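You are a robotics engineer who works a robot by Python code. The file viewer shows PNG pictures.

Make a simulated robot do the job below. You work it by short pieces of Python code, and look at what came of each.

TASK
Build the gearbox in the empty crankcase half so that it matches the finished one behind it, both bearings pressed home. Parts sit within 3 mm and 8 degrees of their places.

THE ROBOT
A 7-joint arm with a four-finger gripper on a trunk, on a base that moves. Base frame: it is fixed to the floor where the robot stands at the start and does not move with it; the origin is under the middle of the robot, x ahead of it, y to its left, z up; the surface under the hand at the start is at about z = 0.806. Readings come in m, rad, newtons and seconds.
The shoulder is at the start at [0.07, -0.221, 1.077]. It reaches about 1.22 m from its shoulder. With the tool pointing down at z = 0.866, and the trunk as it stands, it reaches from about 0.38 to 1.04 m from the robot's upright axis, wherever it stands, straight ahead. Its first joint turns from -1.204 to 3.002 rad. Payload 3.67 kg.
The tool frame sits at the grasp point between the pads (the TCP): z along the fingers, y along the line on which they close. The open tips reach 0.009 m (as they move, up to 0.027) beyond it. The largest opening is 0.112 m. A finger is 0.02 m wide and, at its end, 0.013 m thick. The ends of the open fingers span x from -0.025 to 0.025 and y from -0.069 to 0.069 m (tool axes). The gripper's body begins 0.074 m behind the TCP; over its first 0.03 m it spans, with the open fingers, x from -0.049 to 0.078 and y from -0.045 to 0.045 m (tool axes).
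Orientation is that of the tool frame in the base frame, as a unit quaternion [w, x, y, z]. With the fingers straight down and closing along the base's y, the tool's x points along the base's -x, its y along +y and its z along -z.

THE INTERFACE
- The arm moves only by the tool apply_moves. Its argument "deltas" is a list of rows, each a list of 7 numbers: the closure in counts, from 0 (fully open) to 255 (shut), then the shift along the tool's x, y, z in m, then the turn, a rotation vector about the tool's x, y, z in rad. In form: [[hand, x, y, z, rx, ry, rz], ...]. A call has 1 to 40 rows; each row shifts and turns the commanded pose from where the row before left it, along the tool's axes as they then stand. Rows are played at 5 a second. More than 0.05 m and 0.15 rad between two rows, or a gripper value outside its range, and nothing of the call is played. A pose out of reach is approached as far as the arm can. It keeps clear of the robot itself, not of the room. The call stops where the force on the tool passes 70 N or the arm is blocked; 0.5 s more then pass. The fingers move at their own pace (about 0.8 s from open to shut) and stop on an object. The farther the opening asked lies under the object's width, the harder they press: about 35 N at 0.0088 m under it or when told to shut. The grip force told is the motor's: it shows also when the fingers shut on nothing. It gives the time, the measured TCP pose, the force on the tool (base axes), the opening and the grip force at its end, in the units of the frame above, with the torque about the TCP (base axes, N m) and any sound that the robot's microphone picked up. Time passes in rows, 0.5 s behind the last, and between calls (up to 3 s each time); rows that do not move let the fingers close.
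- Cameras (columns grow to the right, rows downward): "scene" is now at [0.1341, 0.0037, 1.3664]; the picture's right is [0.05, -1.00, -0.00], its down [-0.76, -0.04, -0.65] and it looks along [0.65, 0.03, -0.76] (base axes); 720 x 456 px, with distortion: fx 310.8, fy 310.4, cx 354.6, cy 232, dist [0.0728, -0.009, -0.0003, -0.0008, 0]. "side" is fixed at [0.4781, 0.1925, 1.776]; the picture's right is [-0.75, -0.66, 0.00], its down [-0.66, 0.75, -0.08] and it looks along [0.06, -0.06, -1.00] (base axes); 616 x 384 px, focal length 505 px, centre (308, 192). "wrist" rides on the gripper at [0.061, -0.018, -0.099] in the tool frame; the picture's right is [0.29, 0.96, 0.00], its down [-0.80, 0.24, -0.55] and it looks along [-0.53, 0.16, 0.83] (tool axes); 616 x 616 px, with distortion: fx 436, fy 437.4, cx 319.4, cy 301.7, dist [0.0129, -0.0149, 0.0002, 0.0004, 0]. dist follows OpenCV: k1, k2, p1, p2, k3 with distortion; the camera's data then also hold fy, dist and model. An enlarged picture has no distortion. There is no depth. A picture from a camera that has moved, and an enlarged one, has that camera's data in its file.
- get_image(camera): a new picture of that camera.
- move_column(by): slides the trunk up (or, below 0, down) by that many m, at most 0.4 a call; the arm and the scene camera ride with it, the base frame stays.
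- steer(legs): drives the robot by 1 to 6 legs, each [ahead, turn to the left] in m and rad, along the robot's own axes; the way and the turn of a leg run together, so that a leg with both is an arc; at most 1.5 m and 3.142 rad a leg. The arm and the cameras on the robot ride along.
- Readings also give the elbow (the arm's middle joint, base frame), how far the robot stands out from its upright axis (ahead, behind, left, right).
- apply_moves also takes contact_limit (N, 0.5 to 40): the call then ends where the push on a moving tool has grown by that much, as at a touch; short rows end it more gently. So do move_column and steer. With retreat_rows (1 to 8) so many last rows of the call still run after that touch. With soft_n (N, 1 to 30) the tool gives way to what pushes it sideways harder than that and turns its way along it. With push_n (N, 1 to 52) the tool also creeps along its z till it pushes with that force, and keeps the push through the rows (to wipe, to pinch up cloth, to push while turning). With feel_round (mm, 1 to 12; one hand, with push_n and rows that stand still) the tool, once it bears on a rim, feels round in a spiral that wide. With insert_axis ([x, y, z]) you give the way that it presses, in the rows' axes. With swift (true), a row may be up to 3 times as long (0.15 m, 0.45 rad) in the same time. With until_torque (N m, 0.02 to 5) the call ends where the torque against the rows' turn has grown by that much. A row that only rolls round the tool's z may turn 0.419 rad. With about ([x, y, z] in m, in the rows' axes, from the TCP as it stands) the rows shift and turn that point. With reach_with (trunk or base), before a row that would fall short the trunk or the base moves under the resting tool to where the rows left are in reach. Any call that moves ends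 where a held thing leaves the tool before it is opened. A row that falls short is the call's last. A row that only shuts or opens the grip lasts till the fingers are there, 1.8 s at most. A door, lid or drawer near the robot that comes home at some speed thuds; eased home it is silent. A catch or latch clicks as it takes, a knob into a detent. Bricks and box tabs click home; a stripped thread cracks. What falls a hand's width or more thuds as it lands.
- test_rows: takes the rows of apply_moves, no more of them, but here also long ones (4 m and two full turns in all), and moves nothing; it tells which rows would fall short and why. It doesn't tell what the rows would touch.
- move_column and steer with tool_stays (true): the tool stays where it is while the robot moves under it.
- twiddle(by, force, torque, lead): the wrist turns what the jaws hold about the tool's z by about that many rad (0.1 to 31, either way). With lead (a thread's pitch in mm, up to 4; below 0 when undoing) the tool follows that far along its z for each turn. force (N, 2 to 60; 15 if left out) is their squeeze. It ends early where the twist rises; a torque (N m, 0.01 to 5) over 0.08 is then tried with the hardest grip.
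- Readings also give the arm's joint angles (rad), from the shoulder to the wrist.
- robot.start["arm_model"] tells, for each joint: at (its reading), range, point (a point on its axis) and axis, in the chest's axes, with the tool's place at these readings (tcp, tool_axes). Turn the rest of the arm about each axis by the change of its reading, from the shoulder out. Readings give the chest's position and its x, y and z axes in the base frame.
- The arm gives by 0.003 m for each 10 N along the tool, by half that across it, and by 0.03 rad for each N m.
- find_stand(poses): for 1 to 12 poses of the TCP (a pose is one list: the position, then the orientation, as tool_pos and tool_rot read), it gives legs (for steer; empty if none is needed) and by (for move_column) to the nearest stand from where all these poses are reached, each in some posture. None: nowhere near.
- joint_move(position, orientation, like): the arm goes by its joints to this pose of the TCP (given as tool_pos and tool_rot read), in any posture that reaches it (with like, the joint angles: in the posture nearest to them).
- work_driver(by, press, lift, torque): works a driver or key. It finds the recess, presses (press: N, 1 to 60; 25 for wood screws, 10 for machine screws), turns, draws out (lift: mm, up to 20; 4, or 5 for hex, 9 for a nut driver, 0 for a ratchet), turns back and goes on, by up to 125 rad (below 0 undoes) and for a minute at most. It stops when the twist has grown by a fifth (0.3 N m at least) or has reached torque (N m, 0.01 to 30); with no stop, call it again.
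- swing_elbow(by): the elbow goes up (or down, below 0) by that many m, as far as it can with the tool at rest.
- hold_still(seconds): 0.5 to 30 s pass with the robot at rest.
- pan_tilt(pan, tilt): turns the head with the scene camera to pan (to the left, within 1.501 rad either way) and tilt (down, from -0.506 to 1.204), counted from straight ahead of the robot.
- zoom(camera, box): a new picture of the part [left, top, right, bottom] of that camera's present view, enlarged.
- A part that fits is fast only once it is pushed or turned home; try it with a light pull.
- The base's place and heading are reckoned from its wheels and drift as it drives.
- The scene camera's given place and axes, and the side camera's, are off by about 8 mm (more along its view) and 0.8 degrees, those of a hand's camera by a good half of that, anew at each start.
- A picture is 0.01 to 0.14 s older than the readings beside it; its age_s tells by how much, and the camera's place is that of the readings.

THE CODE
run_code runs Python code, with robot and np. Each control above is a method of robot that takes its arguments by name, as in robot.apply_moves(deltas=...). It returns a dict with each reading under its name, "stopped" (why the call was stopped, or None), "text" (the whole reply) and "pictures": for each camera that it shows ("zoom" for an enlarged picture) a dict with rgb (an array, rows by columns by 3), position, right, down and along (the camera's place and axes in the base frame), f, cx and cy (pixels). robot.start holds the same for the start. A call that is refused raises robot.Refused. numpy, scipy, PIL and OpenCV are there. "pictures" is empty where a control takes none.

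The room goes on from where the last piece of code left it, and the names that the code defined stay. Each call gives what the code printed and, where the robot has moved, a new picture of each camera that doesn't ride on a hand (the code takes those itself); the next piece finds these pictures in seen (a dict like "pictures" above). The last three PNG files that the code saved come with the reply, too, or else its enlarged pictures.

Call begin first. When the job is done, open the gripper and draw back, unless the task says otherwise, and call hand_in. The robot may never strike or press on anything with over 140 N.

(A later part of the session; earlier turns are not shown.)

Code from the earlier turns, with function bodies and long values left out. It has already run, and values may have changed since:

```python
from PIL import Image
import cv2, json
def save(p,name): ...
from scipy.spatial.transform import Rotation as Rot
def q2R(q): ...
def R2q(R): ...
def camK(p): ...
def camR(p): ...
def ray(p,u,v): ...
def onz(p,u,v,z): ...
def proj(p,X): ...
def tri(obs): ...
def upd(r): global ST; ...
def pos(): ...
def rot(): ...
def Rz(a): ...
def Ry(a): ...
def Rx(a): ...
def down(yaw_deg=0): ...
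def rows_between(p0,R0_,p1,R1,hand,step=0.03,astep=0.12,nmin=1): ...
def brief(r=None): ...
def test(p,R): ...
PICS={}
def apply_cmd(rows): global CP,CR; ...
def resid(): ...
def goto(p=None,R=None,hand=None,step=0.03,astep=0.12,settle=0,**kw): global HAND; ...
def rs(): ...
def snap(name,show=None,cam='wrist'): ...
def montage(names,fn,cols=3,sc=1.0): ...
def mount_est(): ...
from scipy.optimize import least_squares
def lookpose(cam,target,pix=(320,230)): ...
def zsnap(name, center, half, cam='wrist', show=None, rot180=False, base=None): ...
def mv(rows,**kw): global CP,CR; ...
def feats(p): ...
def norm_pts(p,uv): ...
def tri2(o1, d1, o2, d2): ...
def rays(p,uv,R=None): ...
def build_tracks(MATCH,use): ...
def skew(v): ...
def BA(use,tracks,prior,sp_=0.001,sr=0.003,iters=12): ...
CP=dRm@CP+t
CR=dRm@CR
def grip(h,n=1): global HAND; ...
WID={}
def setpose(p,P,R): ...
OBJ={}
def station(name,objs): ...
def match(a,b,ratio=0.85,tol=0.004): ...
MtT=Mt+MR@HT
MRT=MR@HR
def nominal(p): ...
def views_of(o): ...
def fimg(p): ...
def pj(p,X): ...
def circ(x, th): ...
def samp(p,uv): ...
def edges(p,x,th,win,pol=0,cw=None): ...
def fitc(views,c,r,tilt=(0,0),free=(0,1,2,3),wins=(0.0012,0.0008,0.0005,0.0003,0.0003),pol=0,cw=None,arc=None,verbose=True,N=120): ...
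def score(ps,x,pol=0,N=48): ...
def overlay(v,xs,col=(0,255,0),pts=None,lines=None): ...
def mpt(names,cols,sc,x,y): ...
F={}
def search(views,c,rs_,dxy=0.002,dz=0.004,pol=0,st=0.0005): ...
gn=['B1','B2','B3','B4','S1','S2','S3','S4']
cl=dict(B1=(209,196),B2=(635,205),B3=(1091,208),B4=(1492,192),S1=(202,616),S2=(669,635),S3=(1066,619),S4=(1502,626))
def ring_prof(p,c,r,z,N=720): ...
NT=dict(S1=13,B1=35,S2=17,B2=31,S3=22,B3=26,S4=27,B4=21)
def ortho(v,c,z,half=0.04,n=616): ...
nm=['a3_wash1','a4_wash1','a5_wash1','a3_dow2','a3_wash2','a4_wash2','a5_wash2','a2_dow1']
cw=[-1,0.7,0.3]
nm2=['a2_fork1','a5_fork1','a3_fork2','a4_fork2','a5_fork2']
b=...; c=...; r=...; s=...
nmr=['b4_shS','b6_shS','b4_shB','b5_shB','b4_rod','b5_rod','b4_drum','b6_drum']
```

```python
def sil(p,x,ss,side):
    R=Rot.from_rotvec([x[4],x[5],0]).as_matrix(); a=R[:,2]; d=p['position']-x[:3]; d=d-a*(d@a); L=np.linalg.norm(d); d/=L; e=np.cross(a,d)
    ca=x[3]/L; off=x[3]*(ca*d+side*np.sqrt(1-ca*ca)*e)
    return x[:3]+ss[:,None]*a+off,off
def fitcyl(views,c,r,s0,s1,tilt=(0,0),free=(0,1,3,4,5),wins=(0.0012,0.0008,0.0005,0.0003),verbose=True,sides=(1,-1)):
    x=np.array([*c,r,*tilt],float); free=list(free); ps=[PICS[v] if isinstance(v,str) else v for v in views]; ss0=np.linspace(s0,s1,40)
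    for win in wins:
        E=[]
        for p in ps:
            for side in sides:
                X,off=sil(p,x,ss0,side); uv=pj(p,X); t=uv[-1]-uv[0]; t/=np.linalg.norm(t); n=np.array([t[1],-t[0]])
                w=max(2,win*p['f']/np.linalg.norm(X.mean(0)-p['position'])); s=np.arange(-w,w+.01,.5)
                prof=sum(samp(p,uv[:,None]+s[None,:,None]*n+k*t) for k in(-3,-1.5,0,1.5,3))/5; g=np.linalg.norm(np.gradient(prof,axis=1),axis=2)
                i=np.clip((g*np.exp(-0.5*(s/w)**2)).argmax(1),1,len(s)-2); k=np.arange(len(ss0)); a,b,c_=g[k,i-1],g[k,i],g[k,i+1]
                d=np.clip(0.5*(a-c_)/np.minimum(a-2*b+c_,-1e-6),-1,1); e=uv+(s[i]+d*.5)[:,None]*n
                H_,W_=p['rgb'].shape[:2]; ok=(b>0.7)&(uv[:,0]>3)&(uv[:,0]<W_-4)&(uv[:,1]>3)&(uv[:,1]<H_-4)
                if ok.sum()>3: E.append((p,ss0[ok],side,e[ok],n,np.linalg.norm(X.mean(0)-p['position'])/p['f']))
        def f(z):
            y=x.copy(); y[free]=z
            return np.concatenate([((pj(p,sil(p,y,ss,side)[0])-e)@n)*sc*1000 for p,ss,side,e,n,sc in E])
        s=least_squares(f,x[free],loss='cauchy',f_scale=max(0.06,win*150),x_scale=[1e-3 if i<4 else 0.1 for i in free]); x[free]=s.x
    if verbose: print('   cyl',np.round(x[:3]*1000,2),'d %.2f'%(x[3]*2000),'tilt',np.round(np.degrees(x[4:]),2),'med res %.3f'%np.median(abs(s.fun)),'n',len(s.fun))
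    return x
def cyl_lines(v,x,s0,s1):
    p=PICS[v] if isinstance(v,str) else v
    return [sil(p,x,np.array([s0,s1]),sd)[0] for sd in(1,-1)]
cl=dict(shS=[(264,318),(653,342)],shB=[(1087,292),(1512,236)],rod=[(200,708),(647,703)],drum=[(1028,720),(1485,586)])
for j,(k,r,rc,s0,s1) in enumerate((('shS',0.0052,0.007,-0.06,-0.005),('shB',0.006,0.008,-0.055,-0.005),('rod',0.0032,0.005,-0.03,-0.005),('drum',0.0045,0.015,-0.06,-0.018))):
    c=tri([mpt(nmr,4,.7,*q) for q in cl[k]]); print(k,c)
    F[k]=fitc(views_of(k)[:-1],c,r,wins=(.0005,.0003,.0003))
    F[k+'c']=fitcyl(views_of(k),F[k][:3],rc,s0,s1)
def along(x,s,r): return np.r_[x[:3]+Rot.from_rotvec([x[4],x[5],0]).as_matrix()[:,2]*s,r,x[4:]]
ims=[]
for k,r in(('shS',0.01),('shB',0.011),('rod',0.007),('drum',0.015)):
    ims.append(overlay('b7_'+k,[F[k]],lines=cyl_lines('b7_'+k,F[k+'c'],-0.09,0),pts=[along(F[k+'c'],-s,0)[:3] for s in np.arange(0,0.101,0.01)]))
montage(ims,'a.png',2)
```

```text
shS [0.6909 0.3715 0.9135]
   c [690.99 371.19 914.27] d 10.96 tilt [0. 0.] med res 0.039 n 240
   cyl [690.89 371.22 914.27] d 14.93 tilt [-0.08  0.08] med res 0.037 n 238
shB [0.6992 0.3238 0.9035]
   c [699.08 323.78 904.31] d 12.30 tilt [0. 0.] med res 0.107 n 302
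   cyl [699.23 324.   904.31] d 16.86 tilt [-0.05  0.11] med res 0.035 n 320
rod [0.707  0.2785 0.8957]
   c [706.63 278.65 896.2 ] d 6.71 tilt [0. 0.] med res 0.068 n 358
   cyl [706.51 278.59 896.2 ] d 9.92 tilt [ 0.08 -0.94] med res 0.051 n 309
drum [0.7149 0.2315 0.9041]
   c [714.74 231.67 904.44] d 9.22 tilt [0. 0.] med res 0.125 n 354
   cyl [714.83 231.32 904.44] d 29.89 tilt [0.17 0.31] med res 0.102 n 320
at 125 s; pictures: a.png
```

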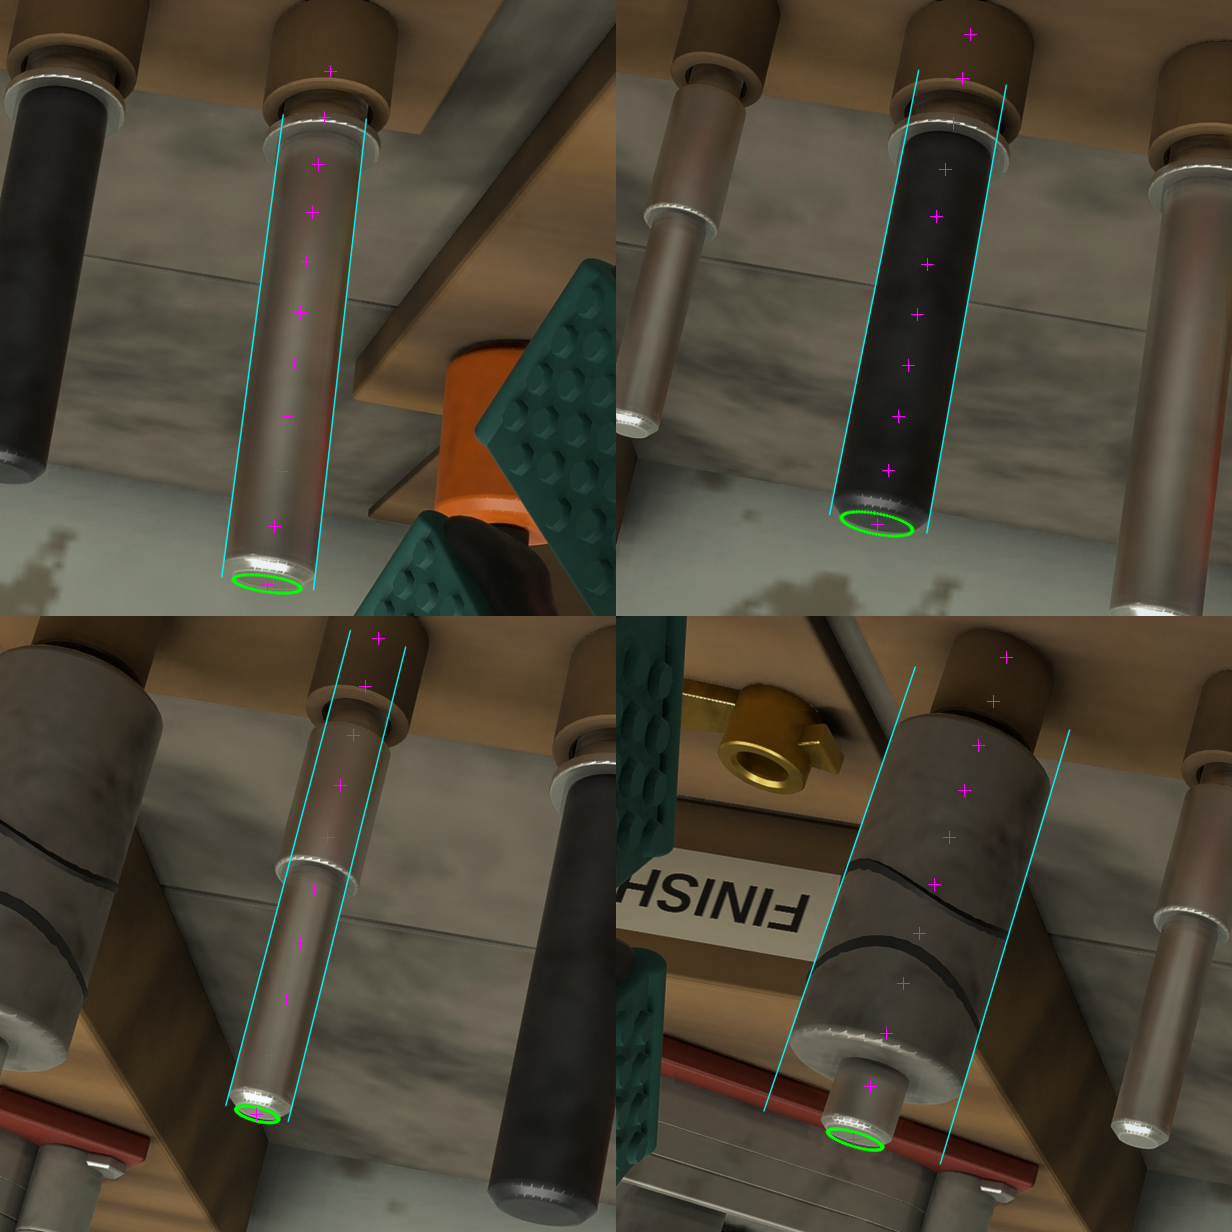

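```python
def z180(n,x,y): return PICS[n],615-x,615-y
FV=['f1z','f2z','f3z','f4z']
G={}
for k,cl_,r in(('shS',[(404,72),(398,93),(424,54),(445,251)],0.0055),('shB',[(219,58),(301,98),(200,85),(259,143)],0.0063),('rod',[(182,123),(164,118),(418,217),(208,374)],0.0033),('drum',[(94,85),(41,57),(535,247),(95,484)],0.0046),('wS',[(385,157),(380,179),(403,145),(438,294)],0.0135),('wB',[(212,99),(294,136),(192,134),(261,165)],0.0135)):
    c=tri([z180(n,*q) for n,q in zip(FV,cl_)]); print(k,c)
    G[k]=fitc(FV[2:] if k[0]!='w' else FV[3:]+FV[:1],c,r,wins=(.0007,.0004,.0003))
c=tri([z180('f1z',318,436),z180('f2z',311,457)]); print('bearing S',c)
c=tri([z180('f1z',600,374),(PICS['f2'],220,154),(PICS['f4'],175,195)]); print('dowel',c)
c=tri([(PICS['f2'],491,248),(PICS['f4'],479,180)]); print('dowel',c)
c=tri([z180('f1z',126,445),z180('f2z',100,402),z180('f3z',340,565),z180('f4z',226,476)]); print('rod foot',c)
montage([overlay(v,list(G.values()))[::-1,::-1] for v in FV],'a.png',2)
```

```text
shS [0.9452 0.0945 0.9658]
   c [945.67  93.96 965.23] d 11.18 tilt [0. 0.] med res 0.119 n 228
shB [0.9633 0.1389 0.9557]
   c [964.27 138.78 955.14] d 13.21 tilt [0. 0.] med res 0.143 n 214
rod [0.9138 0.1333 0.9478]
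   c [914.13 133.03 947.57] d 6.30 tilt [0. 0.] med res 0.094 n 224
drum [0.886  0.1446 0.9559]
   c [886.39 144.48 955.74] d 9.51 tilt [0. 0.] med res 0.082 n 200
wS [0.9453 0.0939 0.946 ]
   c [945.14  93.97 945.59] d 27.96 tilt [0. 0.] med res 0.078 n 224
wB [0.9634 0.1384 0.9457]
   c [963.38 138.28 945.64] d 28.09 tilt [0. 0.] med res 0.088 n 227
bearing S [0.9453 0.0941 0.8798]
dowel [0.9697 0.0318 0.9021]
dowel [0.8998 0.2217 0.8985]
rod foot [0.913  0.1313 0.8808]
at 125 s; pictures: a.png
```

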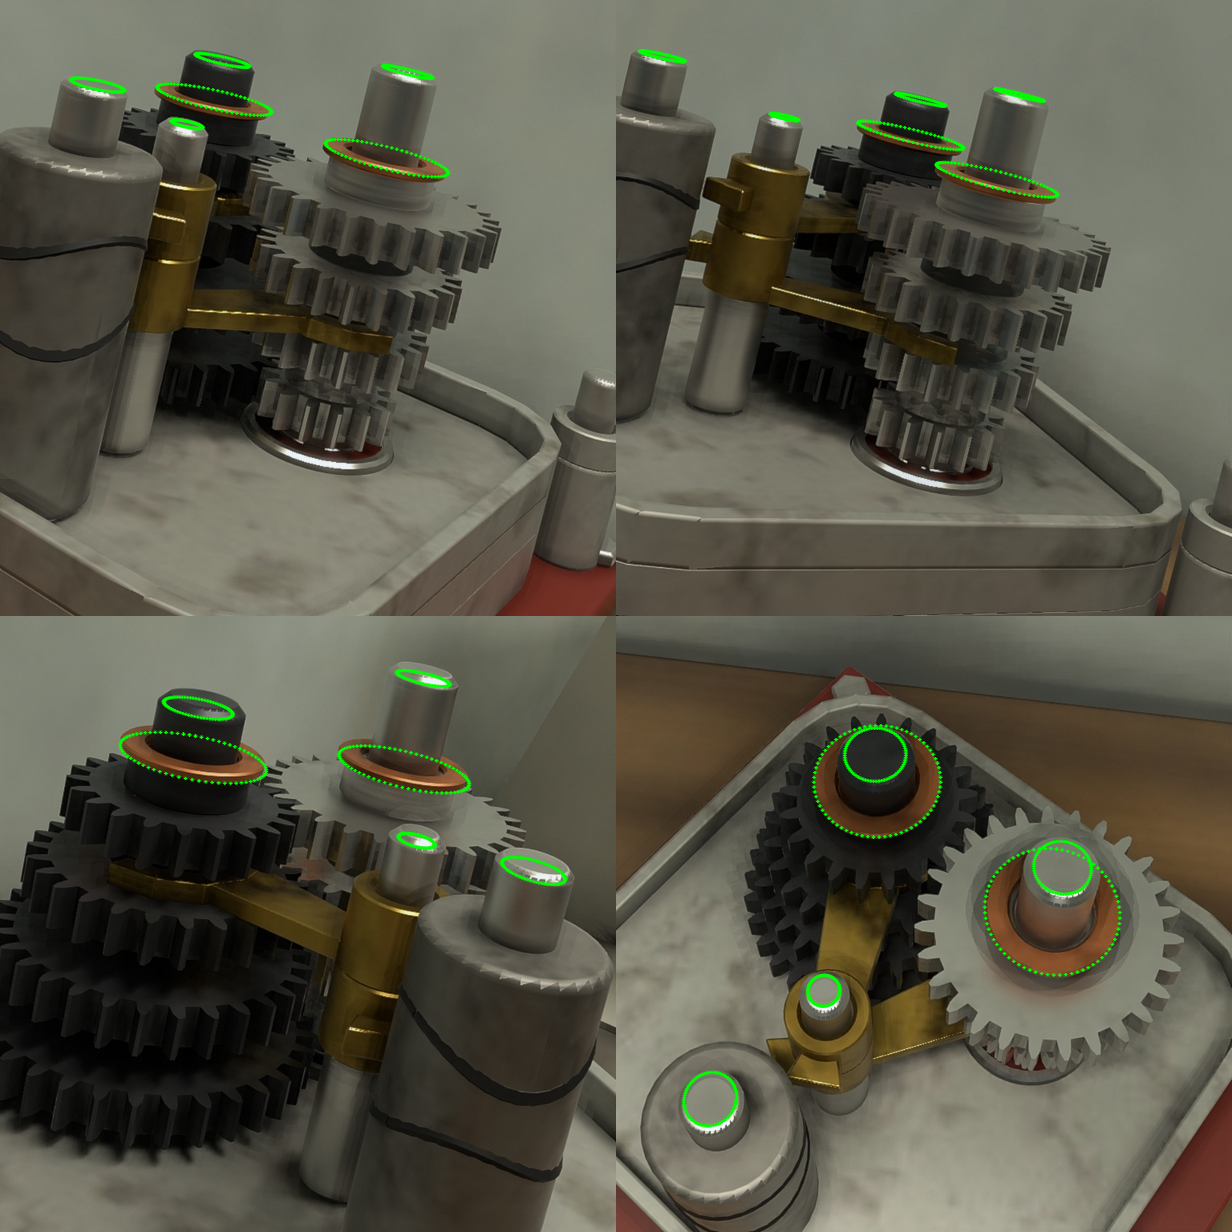

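```python
def toolcam(p):
    q=dict(p); q['position']=MtT.copy(); q['right'],q['down'],q['along']=MRT[:,0],MRT[:,1],MRT[:,2]; return q
def tipz(w): return 0.027-(0.0557-np.sqrt(0.0557**2-(w/2-0.015)**2))
ims=[]
for n in['hw0L','hw0R','hw200']:
    q=toolcam(PICS[n]); w=q['width']; L=[]
    for sy in(1,-1):
        for a,b in((0.004,0.025),(-0.004,-0.025)):
            z=tipz(w); L.append([[a,sy*w/2,z-0.04],[a,sy*w/2,z],[b,sy*w/2,z],[b,sy*w/2,z-0.04]])
    ims.append(overlay(q,[],lines=L))
montage(ims,'a.png',3)
def unwrap(v,c,ztop,r=0.015):
    p=PICS[v]; th=np.radians(np.arange(0,360,0.5)); zz=ztop-np.arange(0.005,0.08,0.0004); T,Z=np.meshgrid(th,zz)
    X=np.c_[c[0]+r*np.cos(T.ravel()),c[1]+r*np.sin(T.ravel()),Z.ravel()]; uv=pj(p,X).astype(np.float32).reshape(*T.shape,2)
    im=cv2.remap(p['rgb'],uv[...,0],uv[...,1],cv2.INTER_LINEAR); d=p['position']-np.r_[c[:2],0]; vis=np.cos(T-np.arctan2(d[1],d[0]))>0.2
    return (np.clip(im*1.6,0,255)*vis[...,None]).astype(np.uint8)
montage([unwrap(v,G['drum'],0.9557) for v in['f1z','f2','f3z','f4z']]+[unwrap(v,F['drum'],0.9044) for v in['b7_drum','b4_drum','b5_drum','c5','c9','c6']],'b.png',2)
```

```text
at 125 s; pictures: a.png, b.png
```

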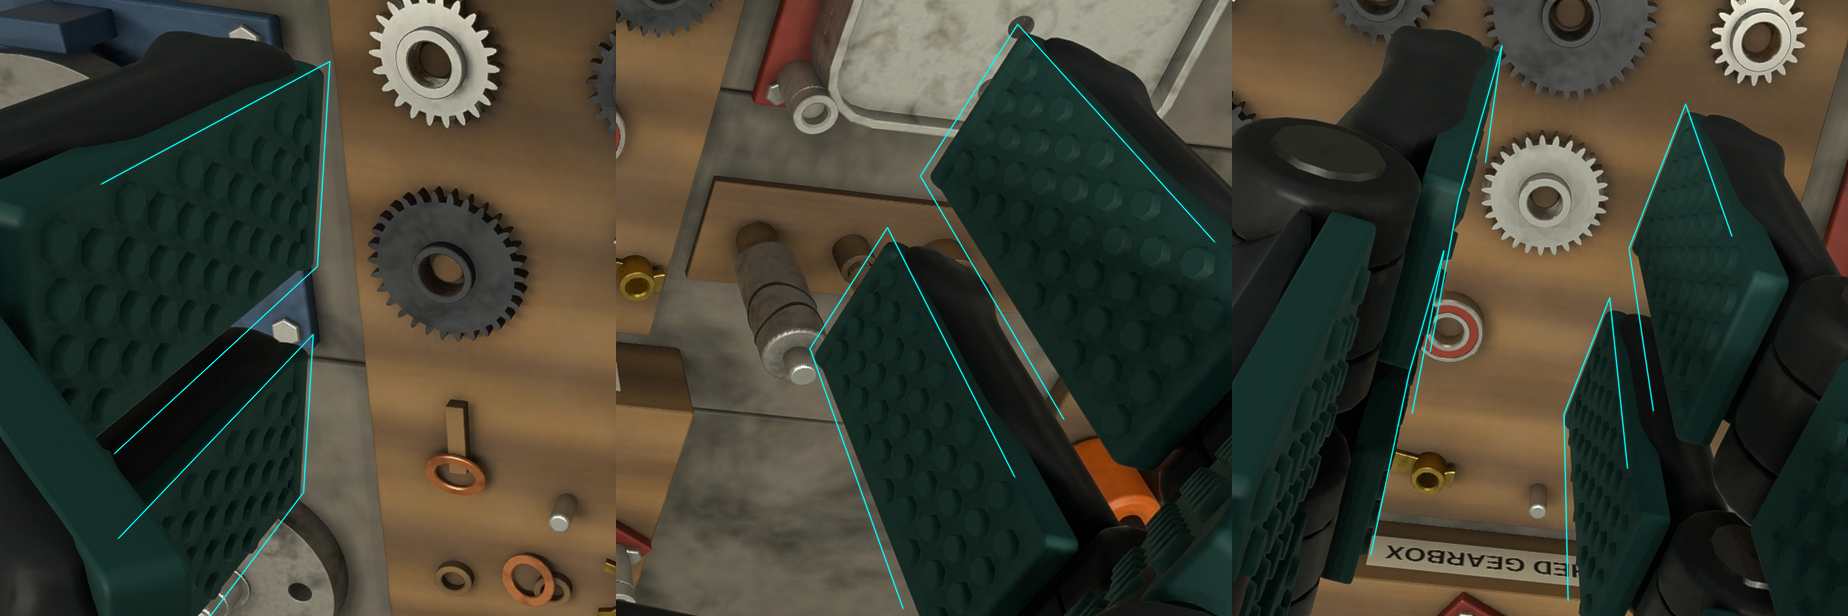

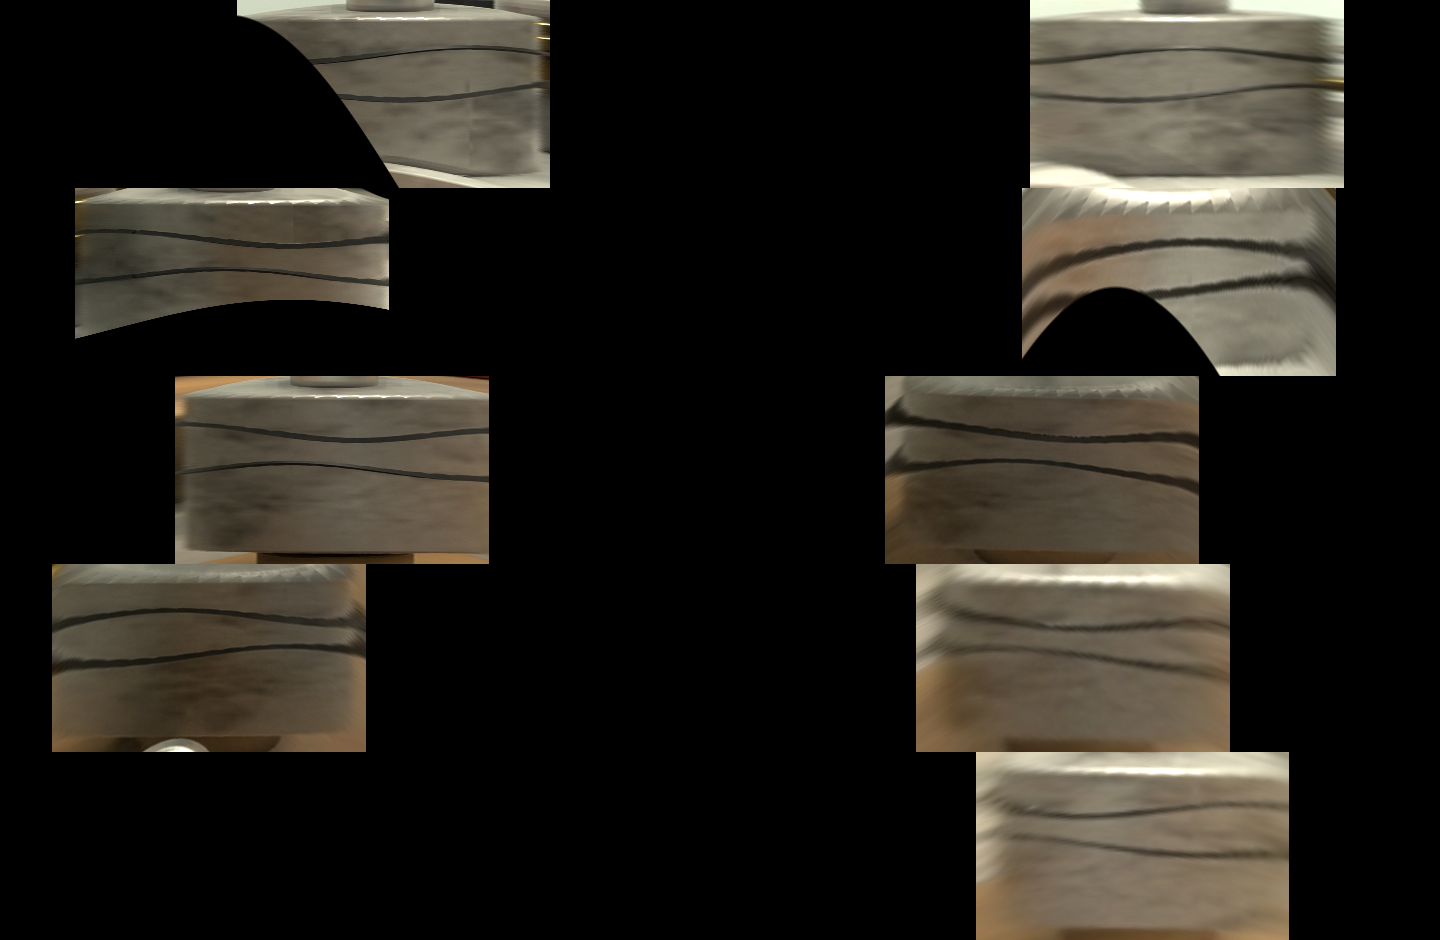

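```python
def h_of(w): return int(round(np.interp(-w,[-WID[h] for h in sorted(WID)],sorted(WID))))
def tool_from(p):
    R=np.array([p['right'],p['down'],p['along']]).T@MRT.T; return p['position']-R@MtT,R
def locate(ps,circles,wins=(0.0015,0.0008,0.0005,0.0003),sp_=0.0007,sr=0.0012,verbose=True,N=90):
    ps=[PICS[v] if isinstance(v,str) else v for v in ps]
    P0,R0_=nominal(ps[0]); z=np.zeros(6); th0=np.linspace(0,2*np.pi,N,endpoint=False)
    def app(z):
        R=Rot.from_rotvec(z[3:]).as_matrix()@R0_
        for p in ps: setpose(p,P0+z[:3],R)
    for win in wins:
        app(z); E=[]
        for p in ps:
            for x in circles:
                x,pol=(x if isinstance(x,tuple) else (x,0))
                e,n,ok,b=edges(p,x,th0,win,pol); ok&=~isgreen(p,e)
                if ok.sum()>5: E.append((p,circ(x,th0[ok]),e[ok],n[ok],np.linalg.norm(x[:3]-p['position'])/p['f']))
        fs=max(0.05,win*150)
        def f0(z):
            app(z); return np.concatenate([((pj(p,X)-e)*n).sum(1)*sc*1000 for p,X,e,n,sc in E])
        def f(z):
            r=f0(z); return np.r_[np.sign(r)*np.sqrt(np.log1p((r/fs)**2))*fs/0.25,z[:3]/sp_,z[3:]/sr]
        z=least_squares(f,z,x_scale=1e-3).x
    r=f0(z); tp,tR=tool_from(ps[0])
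    if verbose: print('  loc: corr mm',np.round(z[:3]*1000,2),'mrad',np.round(z[3:]*1000,1),'inl',int((abs(r)<0.1).sum()),'/',len(r),'| tool',np.round(tp*1000,2),'cmd',np.round(CP*1000,2),'rot err',np.round(Rot.from_matrix(tR@CR.T).as_rotvec()*1000,1))
    return tp,tR
def isgreen(p,uv):
    a=samp(p,uv); return (a[:,1]>a[:,0]*1.5+3)
NS=[0]
def look(center,rad,show=None):
    NS[0]+=1; n='L%d'%NS[0]; b=snap(n); setpose(b,*nominal(b))
    u,v=pj(b,np.array(center[:3]))[0]; d=(np.array(center[:3])-b['position'])@b['along']
    z=zsnap(n+'z',(u,v),min(300,max(52,int(436*rad/d)))); setpose(z,*nominal(z))
    if show: save(z,show)
    return z,b
CASEC=[F[k] for k in('hL','hS','hRod','hDrum','hL2','hS2')]
CC=np.array([0.555,0.272,0.83])
goto([0.56,0.27,0.90],down(10),hand=188,settle=2); rs()
z,b=look(CC,0.06); locate([z],CASEC); im1=overlay(z,CASEC)
goto([0.56,0.27,0.868],settle=2); rs()
z,b=look(CC,0.06); locate([z],CASEC); im2=overlay(z,CASEC)
r=goto([0.56,0.27,0.852],step=0.001,contact_limit=2.5); brief(); print(r['text'])
z,b=look(CC,0.06); locate([z],CASEC); im3=overlay(z,CASEC)
montage([im1,im2,im3],'a.png',3)
```

```text
resid mm [-2.5  0.3 -0.7] mrad [-4.  -0.3  5.7]
  loc: corr mm [ 0.08 -0.86 -0.52] mrad [-0.5  0.1  0.2] inl 424 / 503 | tool [556.97 268.36 898.17] cmd [560. 270. 900.] rot err [-3.5  1.   6.3]
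  resid mm [-2.8 -1.2 -0.8] mrad [-4.  -0.3  3.7]
  loc: corr mm [-0.48  0.01 -0.71] mrad [-0.1  0.5  0.4] inl 412 / 491 | tool [556.4  268.14 866.05] cmd [560. 270. 868.] rot err [-3.2 -0.   5.8]
>> stopped: stopped in row 12: the force on the tool changed by as much as was asked; the commanded pose now lies on the row's line, as far along as the tool got
EXTRA: ["stopped in row 12: the force on the tool changed by as much as was asked; the commanded pose now lies on the row's line, as far along as the tool got"]
pos [0.5576 0.2684 0.8578] z_ax [ 0.    -0.002 -1.   ] yaw 10.2 F [0.0, 0.7, 1.4] T [0.01, 0.01, 0.0] w 0.0294 g 0.0 stop stopped in row 12: the force on the tool changed by as much as was asked; the commanded pose now lies on the row's line, as far along as the tool got
time: 130.1
tool_pos: [0.5576, 0.2684, 0.8578]
tool_rot: [0.0, -0.089, 0.996, -0.001]
ft_force: [0.0, 0.7, 1.4]
torque: [0.01, 0.01, 0.0]
width: 0.0294
grasp_force: 0.0
joint angles: [1.901, -0.003, 1.26, 1.765, -1.286, -1.218, 1.484]
elbow: [0.563, -0.184, 1.2364]
joints allow a turn about the tool's z of: [1.92, -4.538]
trunk travel left (down, up): [-0.526, 0.314]
robot x, y, heading: [-0.0014, 0.0008, -0.001]
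stands out: [0.654, 0.28, 0.321, 0.3]
chest position: [-0.0005, -0.0005, 1.0781]
chest axes: [[1.0, 0.0, -0.0001], [0.0, 1.0, 0.0001], [0.0001, -0.0001, 1.0]]
head pan, tilt: [0.049, 0.867]
stopped in row 12: the force on the tool changed by as much as was asked; the commanded pose now lies on the row's line, as far along as the tool got
  loc: corr mm [ 0.02  0.39 -0.02] mrad [0.1 0.3 0.8] inl 411 / 493 | tool [557.67 269.24 857.41] cmd [557.6 268.4 857.8] rot err [-1.5 -0.1  5.8]
at 130 s; pictures: scene, side, a.png
```

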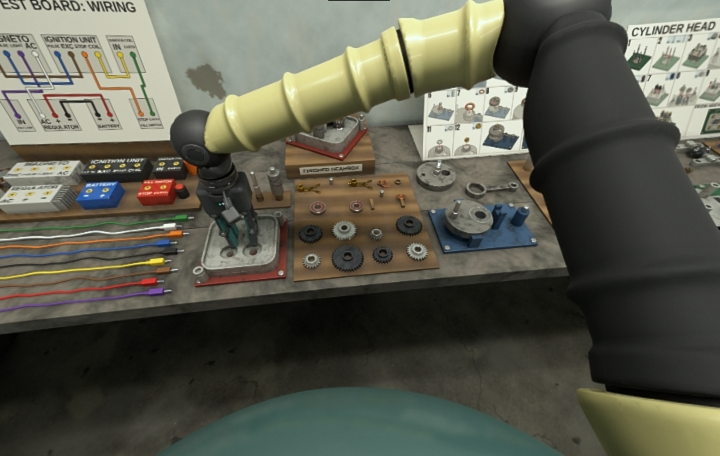

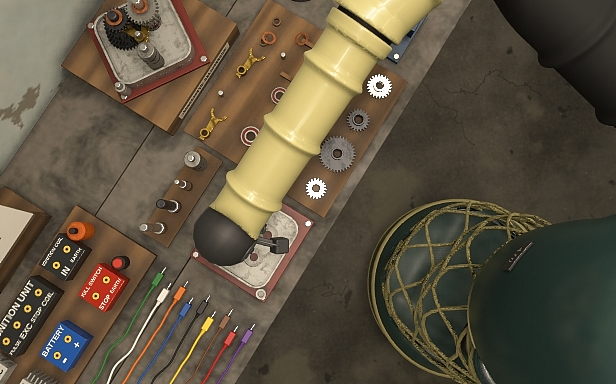

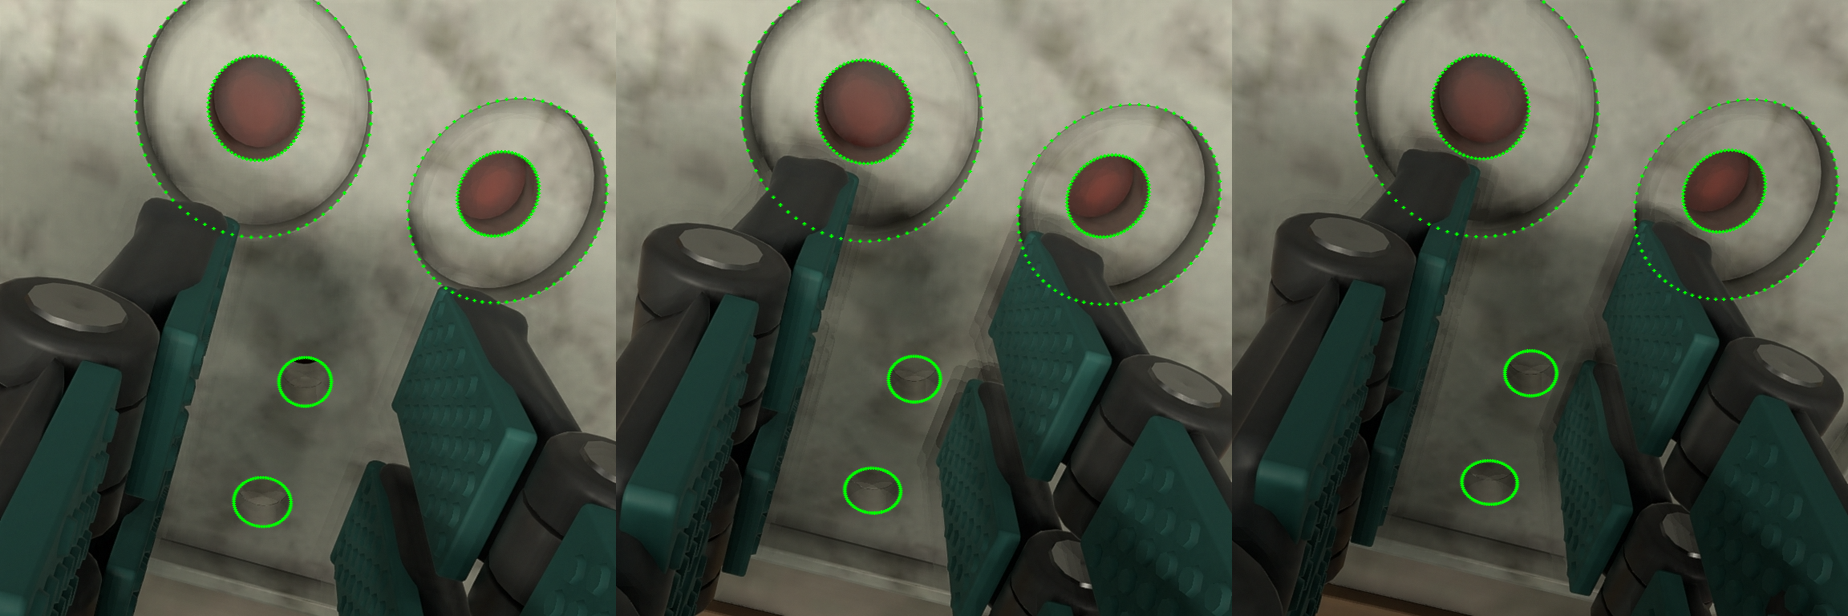

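```python
def tipz(w): return 0.0274-(0.0557-np.sqrt(0.0557**2-(w/2-0.015)**2))
def sync(tp,tR):
    global CP,CR
    CP=np.array(tp).copy(); CR=np.array(tR).copy()
def mv(rows,**kw):
    global CP,CR
    r=upd(robot.apply_moves(deltas=rows,**kw))
    special=any(k in kw for k in('push_n','soft_n','feel_round','about'))
    if r.get('stopped') or special:
        CP=pos().copy()
        if special: CR=rot().copy()
    else:
        apply_cmd(rows)
    extra=[l for l in r['text'].split('\n') if not any(l.startswith(k) for k in('time','tool_','ft_force','torque','width','grasp_force','joint an','elbow','trunk tr','robot x','stands','chest','head pan','mean force','joints allow'))]
    if extra: print('EXTRA:',extra)
    return r
def servo(target,R,center,rad,circles,tol=0.00025,n=5,rtol=0.004,off=None):
    # off: point in the tool frame whose xy is to be put on the target's xy (z is the TCP's)
    off=np.zeros(3) if off is None else np.array(off)
    for i in range(n):
        z,b=look(center,rad); tp,tR=locate([z],circles,verbose=False); sync(tp,tR)
        e=np.array(target)-tp; e[:2]-=(tR@off)[:2]; er=Rot.from_matrix(R@tR.T).as_rotvec()
        print('  servo err mm',np.round(e*1000,2),'mrad',np.round(er*1000,1),'| vs reading',np.round((tp-pos())*1000,1))
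        if (np.linalg.norm(e[:2])<tol and abs(e[2])<0.0007 and np.linalg.norm(er[:2])<rtol) or i==n-1: break
        Rn=R if np.linalg.norm(er)>0.002 else tR
        t=np.array(target,float); t[:2]-=(Rn@off)[:2]
        goto(t,Rn,settle=2)
    return z
goto(CP+[0,0,0.07]); 
r=upd(robot.swing_elbow(by=0.15)); print(r['elbow'])
c=F['brL']; Y=down(10)
goto([c[0],c[1],0.93],Y,hand=h_of(0.052)); goto([c[0],c[1],0.852],Y,settle=2)
LM=[(F['brL'],1),(F['brLi'],-1)]
z=servo([c[0],c[1],0.852],Y,c,0.04,LM); Image.fromarray(overlay(z,[F['brL'],F['brLi']])).save('a.png'); brief()
```

```text
[0.4463, -0.1156, 1.4217]
  servo err mm [-0.15 -1.41  1.88] mrad [ 2.8 -1.4 -4.7] | vs reading [-0.1  0.3  1.1]
  servo err mm [-0.19  0.32 -0.47] mrad [ 0.5 -1.1  2.8] | vs reading [-1.   0.4 -1.1]
  servo err mm [-0.18  0.25 -0.46] mrad [ 1.5 -0.9  2.6] | vs reading [-1.   0.5 -1.1]
  servo err mm [-0.42 -0.73  0.01] mrad [ 1.  -1.7 -5.6] | vs reading [-0.5 -0.   0.7]
  servo err mm [ 0.14  0.07 -0.15] mrad [-3.2  4.   0.1] | vs reading [ 0.4 -1.2  0.7]
pos [0.6801 0.1279 0.8514] z_ax [ 0.004  0.004 -1.   ] yaw 10.0 F [0.4, -0.1, 0.2] T [0.0, 0.02, 0.0] w 0.0525 g 0.0 stop None
at 139 s; pictures: scene, side, a.png
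```

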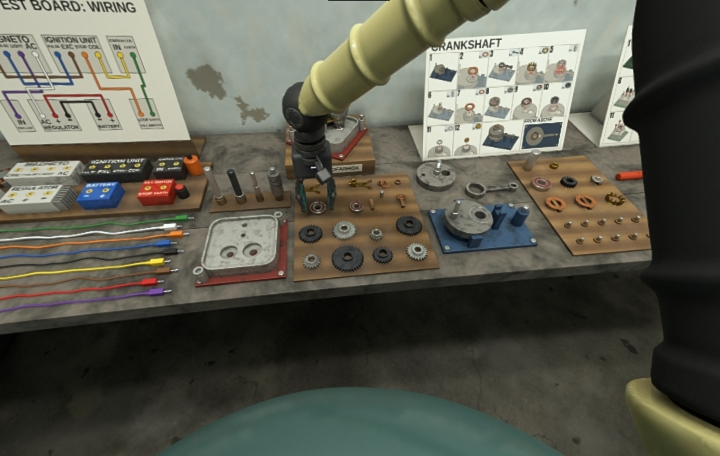

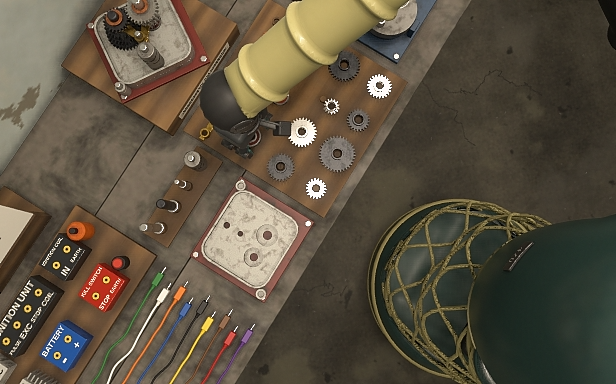

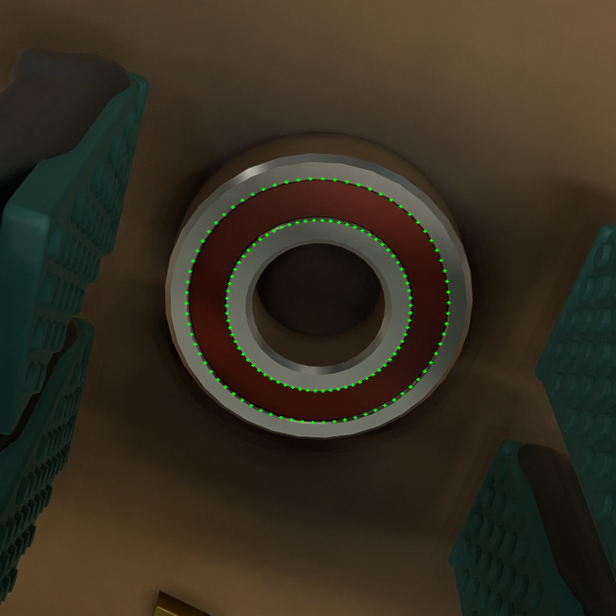

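```python
goto([c[0],c[1],0.8378],step=0.004,settle=1,contact_limit=4); z,b=look(c,0.04); locate([z],LM)
grip(h_of(0.043),1); grip(h_of(0.033),3); brief()
z,b=look(c,0.04); tp,tR=locate([z],LM); im1=overlay(z,[F['brL'],F['brLi']]); guess=tR.T@(c[:3]-tp); print(guess)
goto(CP+[0,0,0.03],step=0.005,settle=1); brief()
def held(guess,circles,rad=0.035,free=(0,1,2),tilt=(0,0),wins=(.001,.0006,.0004,.0003),pic=None):
    # fit circles of a held part in the tool frame
    if pic is None:
        tp,tR=pos(),rot(); z,b=look(tp+tR@np.array(guess),rad)
    else: z=pic
    q=toolcam(z); out=[]
    for dz,r,pol in circles:
        out.append(fitc([q],np.array(guess)+[0,0,dz],r,tilt=tilt,free=free,wins=wins,pol=pol))
    return out,overlay(q,out),z
o,im2,zz=held(guess,[(0,F['brL'][3],1),(0,F['brLi'][3],-1)])
o,im2,zz=held(guess,[(0,F['brL'][3],1),(0,F['brLi'][3],-1)],free=(0,1,2,4,5),pic=zz)
montage([im1,im2],'a.png',2)
```

```text
loc: corr mm [-0.13  0.03  0.12] mrad [0.1 0.  0. ] inl 118 / 180 | tool [681.66 126.44 837.49] cmd [680.64 126.75 837.8 ] rot err [ 1.3  0.4 -0.1]
pos [0.6808 0.1263 0.8376] z_ax [ 0.003  0.006 -1.   ] yaw 10.0 F [-0.5, -0.3, 0.5] T [0.03, -0.01, -0.01] w 0.0389 g 21.0 stop None
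  loc: corr mm [-0.21  0.63  0.08] mrad [0.3 0.1 0.1] inl 125 / 180 | tool [680.72 126.66 837.34] cmd [680.64 126.75 837.8 ] rot err [2.8 1.  0.1]
[ 0.0001 -0.      0.0209]
pos [0.6812 0.1267 0.8683] z_ax [ 0.003  0.006 -1.   ] yaw 10.0 F [1.2, -0.3, -0.5] T [0.0, 0.02, 0.05] w 0.0389 g 20.0 stop None
   c [-0.07  0.1  21.34] d 33.93 tilt [0. 0.] med res 0.048 n 120
   c [ 0.03  0.13 20.88] d 23.81 tilt [0. 0.] med res 0.021 n 120
   c [ 0.02  0.07 21.1 ] d 33.93 tilt [ 1.4 -0.2] med res 0.037 n 120
   c [ 0.2   0.1  20.78] d 23.81 tilt [ 0.1 -1.1] med res 0.023 n 120
at 144 s; pictures: scene, side, a.png
```

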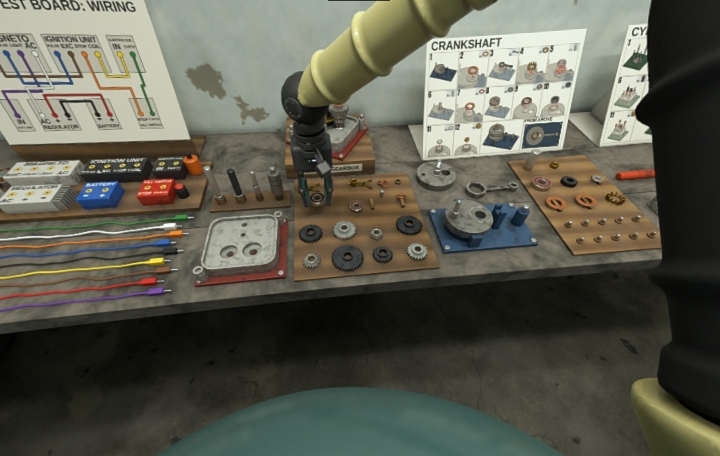

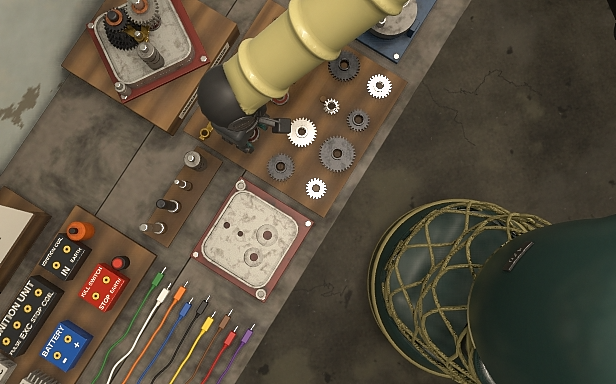

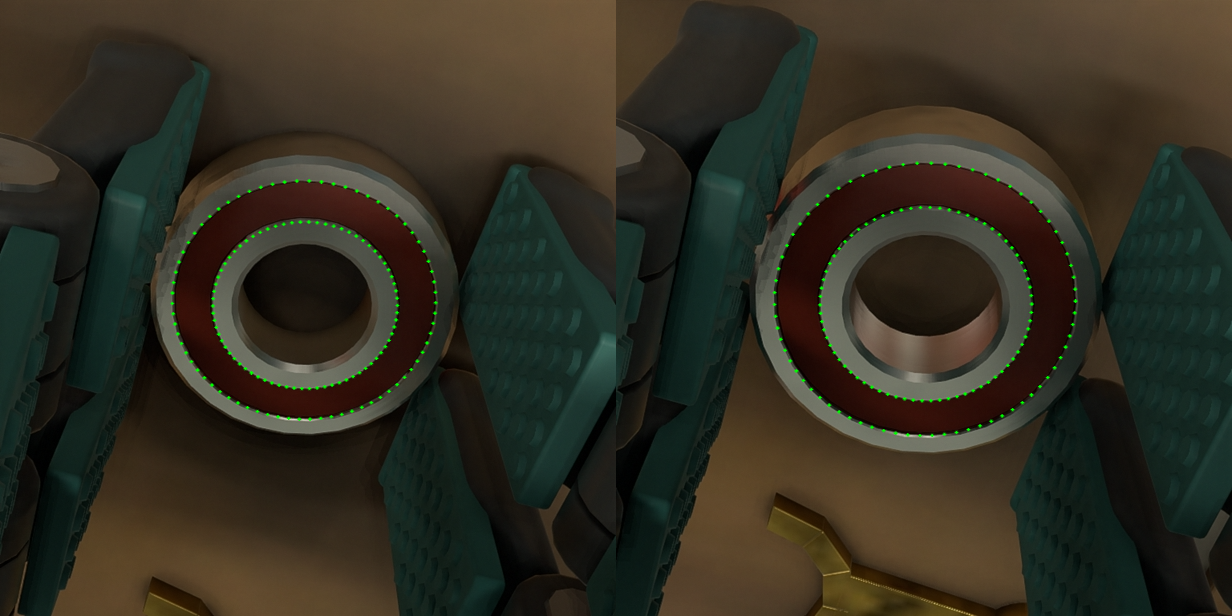

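```python
goto([CP[0],CP[1],0.93]); T=F['hL']
goto([0.58,0.20,0.93]); goto([T[0],T[1],0.90],Y); goto([T[0],T[1],0.866],step=0.008,settle=2)
z=servo([T[0],T[1],0.865],Y,T[:3]+[0.008,0.008,0],0.06,CASEC,off=[0,0.0001,0.03],tol=0.0003,n=4); Image.fromarray(overlay(z,CASEC)).save('a.png'); brief()
```

```text
servo err mm [-0.22  0.23 -1.02] mrad [-4.9  2.5  0.2] | vs reading [-1.5 -0.1 -0.4]
  servo err mm [-0.06 -0.82  0.11] mrad [ 4.3 -5.4 -0.4] | vs reading [-0.5 -1.4 -0.2]
  servo err mm [ 0.42  0.49 -0.2 ] mrad [ 2.9  2.  -0.1] | vs reading [-0.7 -0.  -0.4]
  servo err mm [-0.91  0.18 -0.6 ] mrad [-4.7  2.2 -0.5] | vs reading [ 0.3 -1.  -0.9]
pos [0.5302 0.2469 0.8665] z_ax [ 0.001  0.006 -1.   ] yaw 10.0 F [-0.2, 0.1, -0.6] T [0.0, 0.01, -0.03] w 0.0389 g 20.9 stop None
at 151 s; pictures: scene, side, a.png
```

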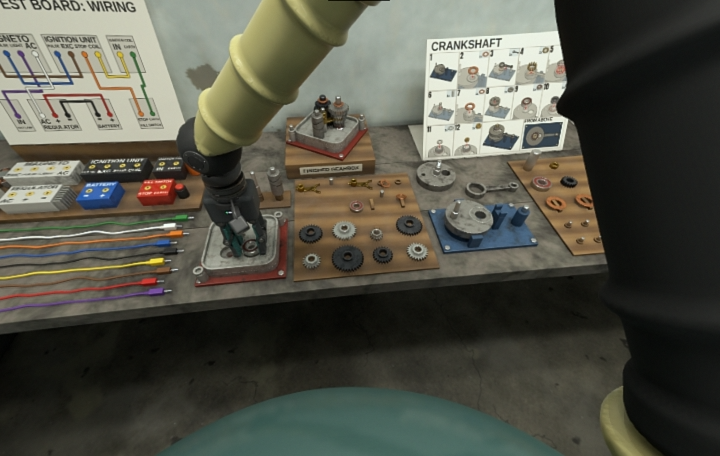

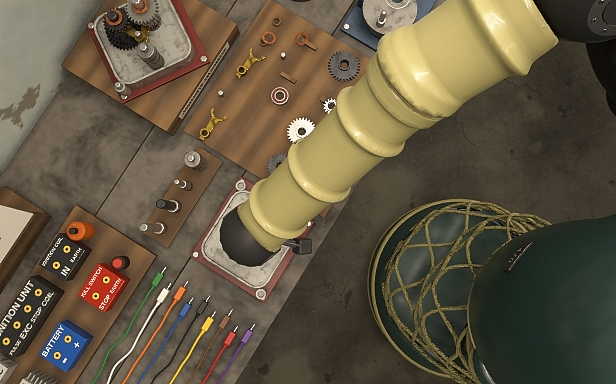

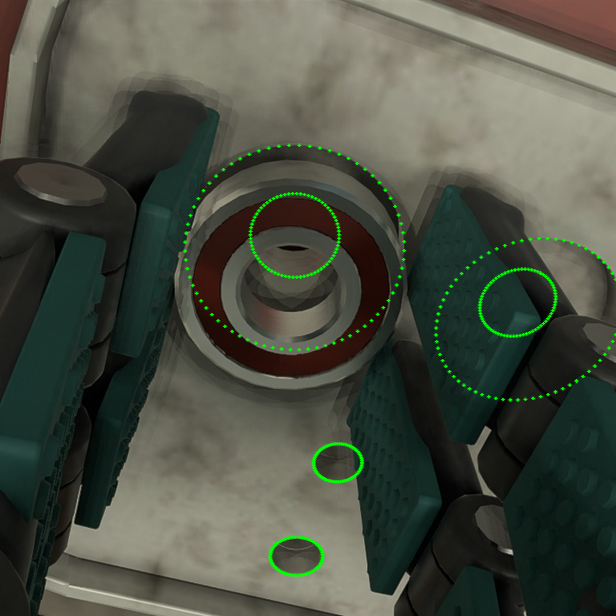

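```python
def shift(d,settle=2,step=0.004,**kw):
    return goto(CP+np.array(d,float),CR,step=step,settle=settle,**kw)
def servo(target,R,center,rad,circles,tol=0.0003,n=6,rtol=0.007,off=None,gain=0.6,ztol=0.001):
    off=np.zeros(3) if off is None else np.array(off)
    for i in range(n):
        z,b=look(center,rad); tp,tR=locate([z],circles,verbose=False); sync(tp,tR)
        e=np.array(target)-tp; e[:2]-=(tR@off)[:2]; er=Rot.from_matrix(R@tR.T).as_rotvec()
        print('  servo err mm',np.round(e*1000,2),'mrad',np.round(er*1000,1),'| vs reading',np.round((tp-pos())*1000,1))
        rok=np.linalg.norm(er[:2])<rtol and abs(er[2])<2*rtol
        if (np.linalg.norm(e[:2])<tol and abs(e[2])<ztol and rok) or i==n-1: break
        Rn=tR if rok else Rot.from_rotvec(er*0.65).as_matrix()@tR
        d=e*(gain if np.linalg.norm(e)<0.0015 else 0.85)
        if abs(e[2])<ztol*0.7: d[2]=0
        d[:2]-=(Rn@off-tR@off)[:2]
        goto(tp+d,Rn,settle=2)
    return z
z=servo([T[0],T[1],0.865],Y,T[:3]+[0.008,0.008,0],0.06,CASEC,off=[0,0.0001,0.03],tol=0.00025,n=6)
```

```text
servo err mm [-0.9   0.18 -0.61] mrad [-4.7  2.1 -0.4] | vs reading [ 0.3 -1.  -0.9]
  servo err mm [-0.05 -0.6  -0.3 ] mrad [-7.   2.2 -0.2] | vs reading [-0.3 -1.4  0.8]
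  servo err mm [-0.03 -0.62 -0.27] mrad [-6.9  2.2 -0.2] | vs reading [-0.4 -1.3  0.8]
  servo err mm [-0.   0.4  0.5] mrad [3.9 2.7 0.1] | vs reading [-0.9 -0.1  1. ]
  servo err mm [0.15 0.39 0.45] mrad [ 3.9  2.7 -0.1] | vs reading [-1.  -0.1  1. ]
  servo err mm [0.16 0.38 0.38] mrad [ 3.9  2.8 -0.2] | vs reading [-1.  -0.1  0.9]
at 155 s; pictures: scene, side, 379_zoom.png, 382_zoom.png, 385_zoom.png
```

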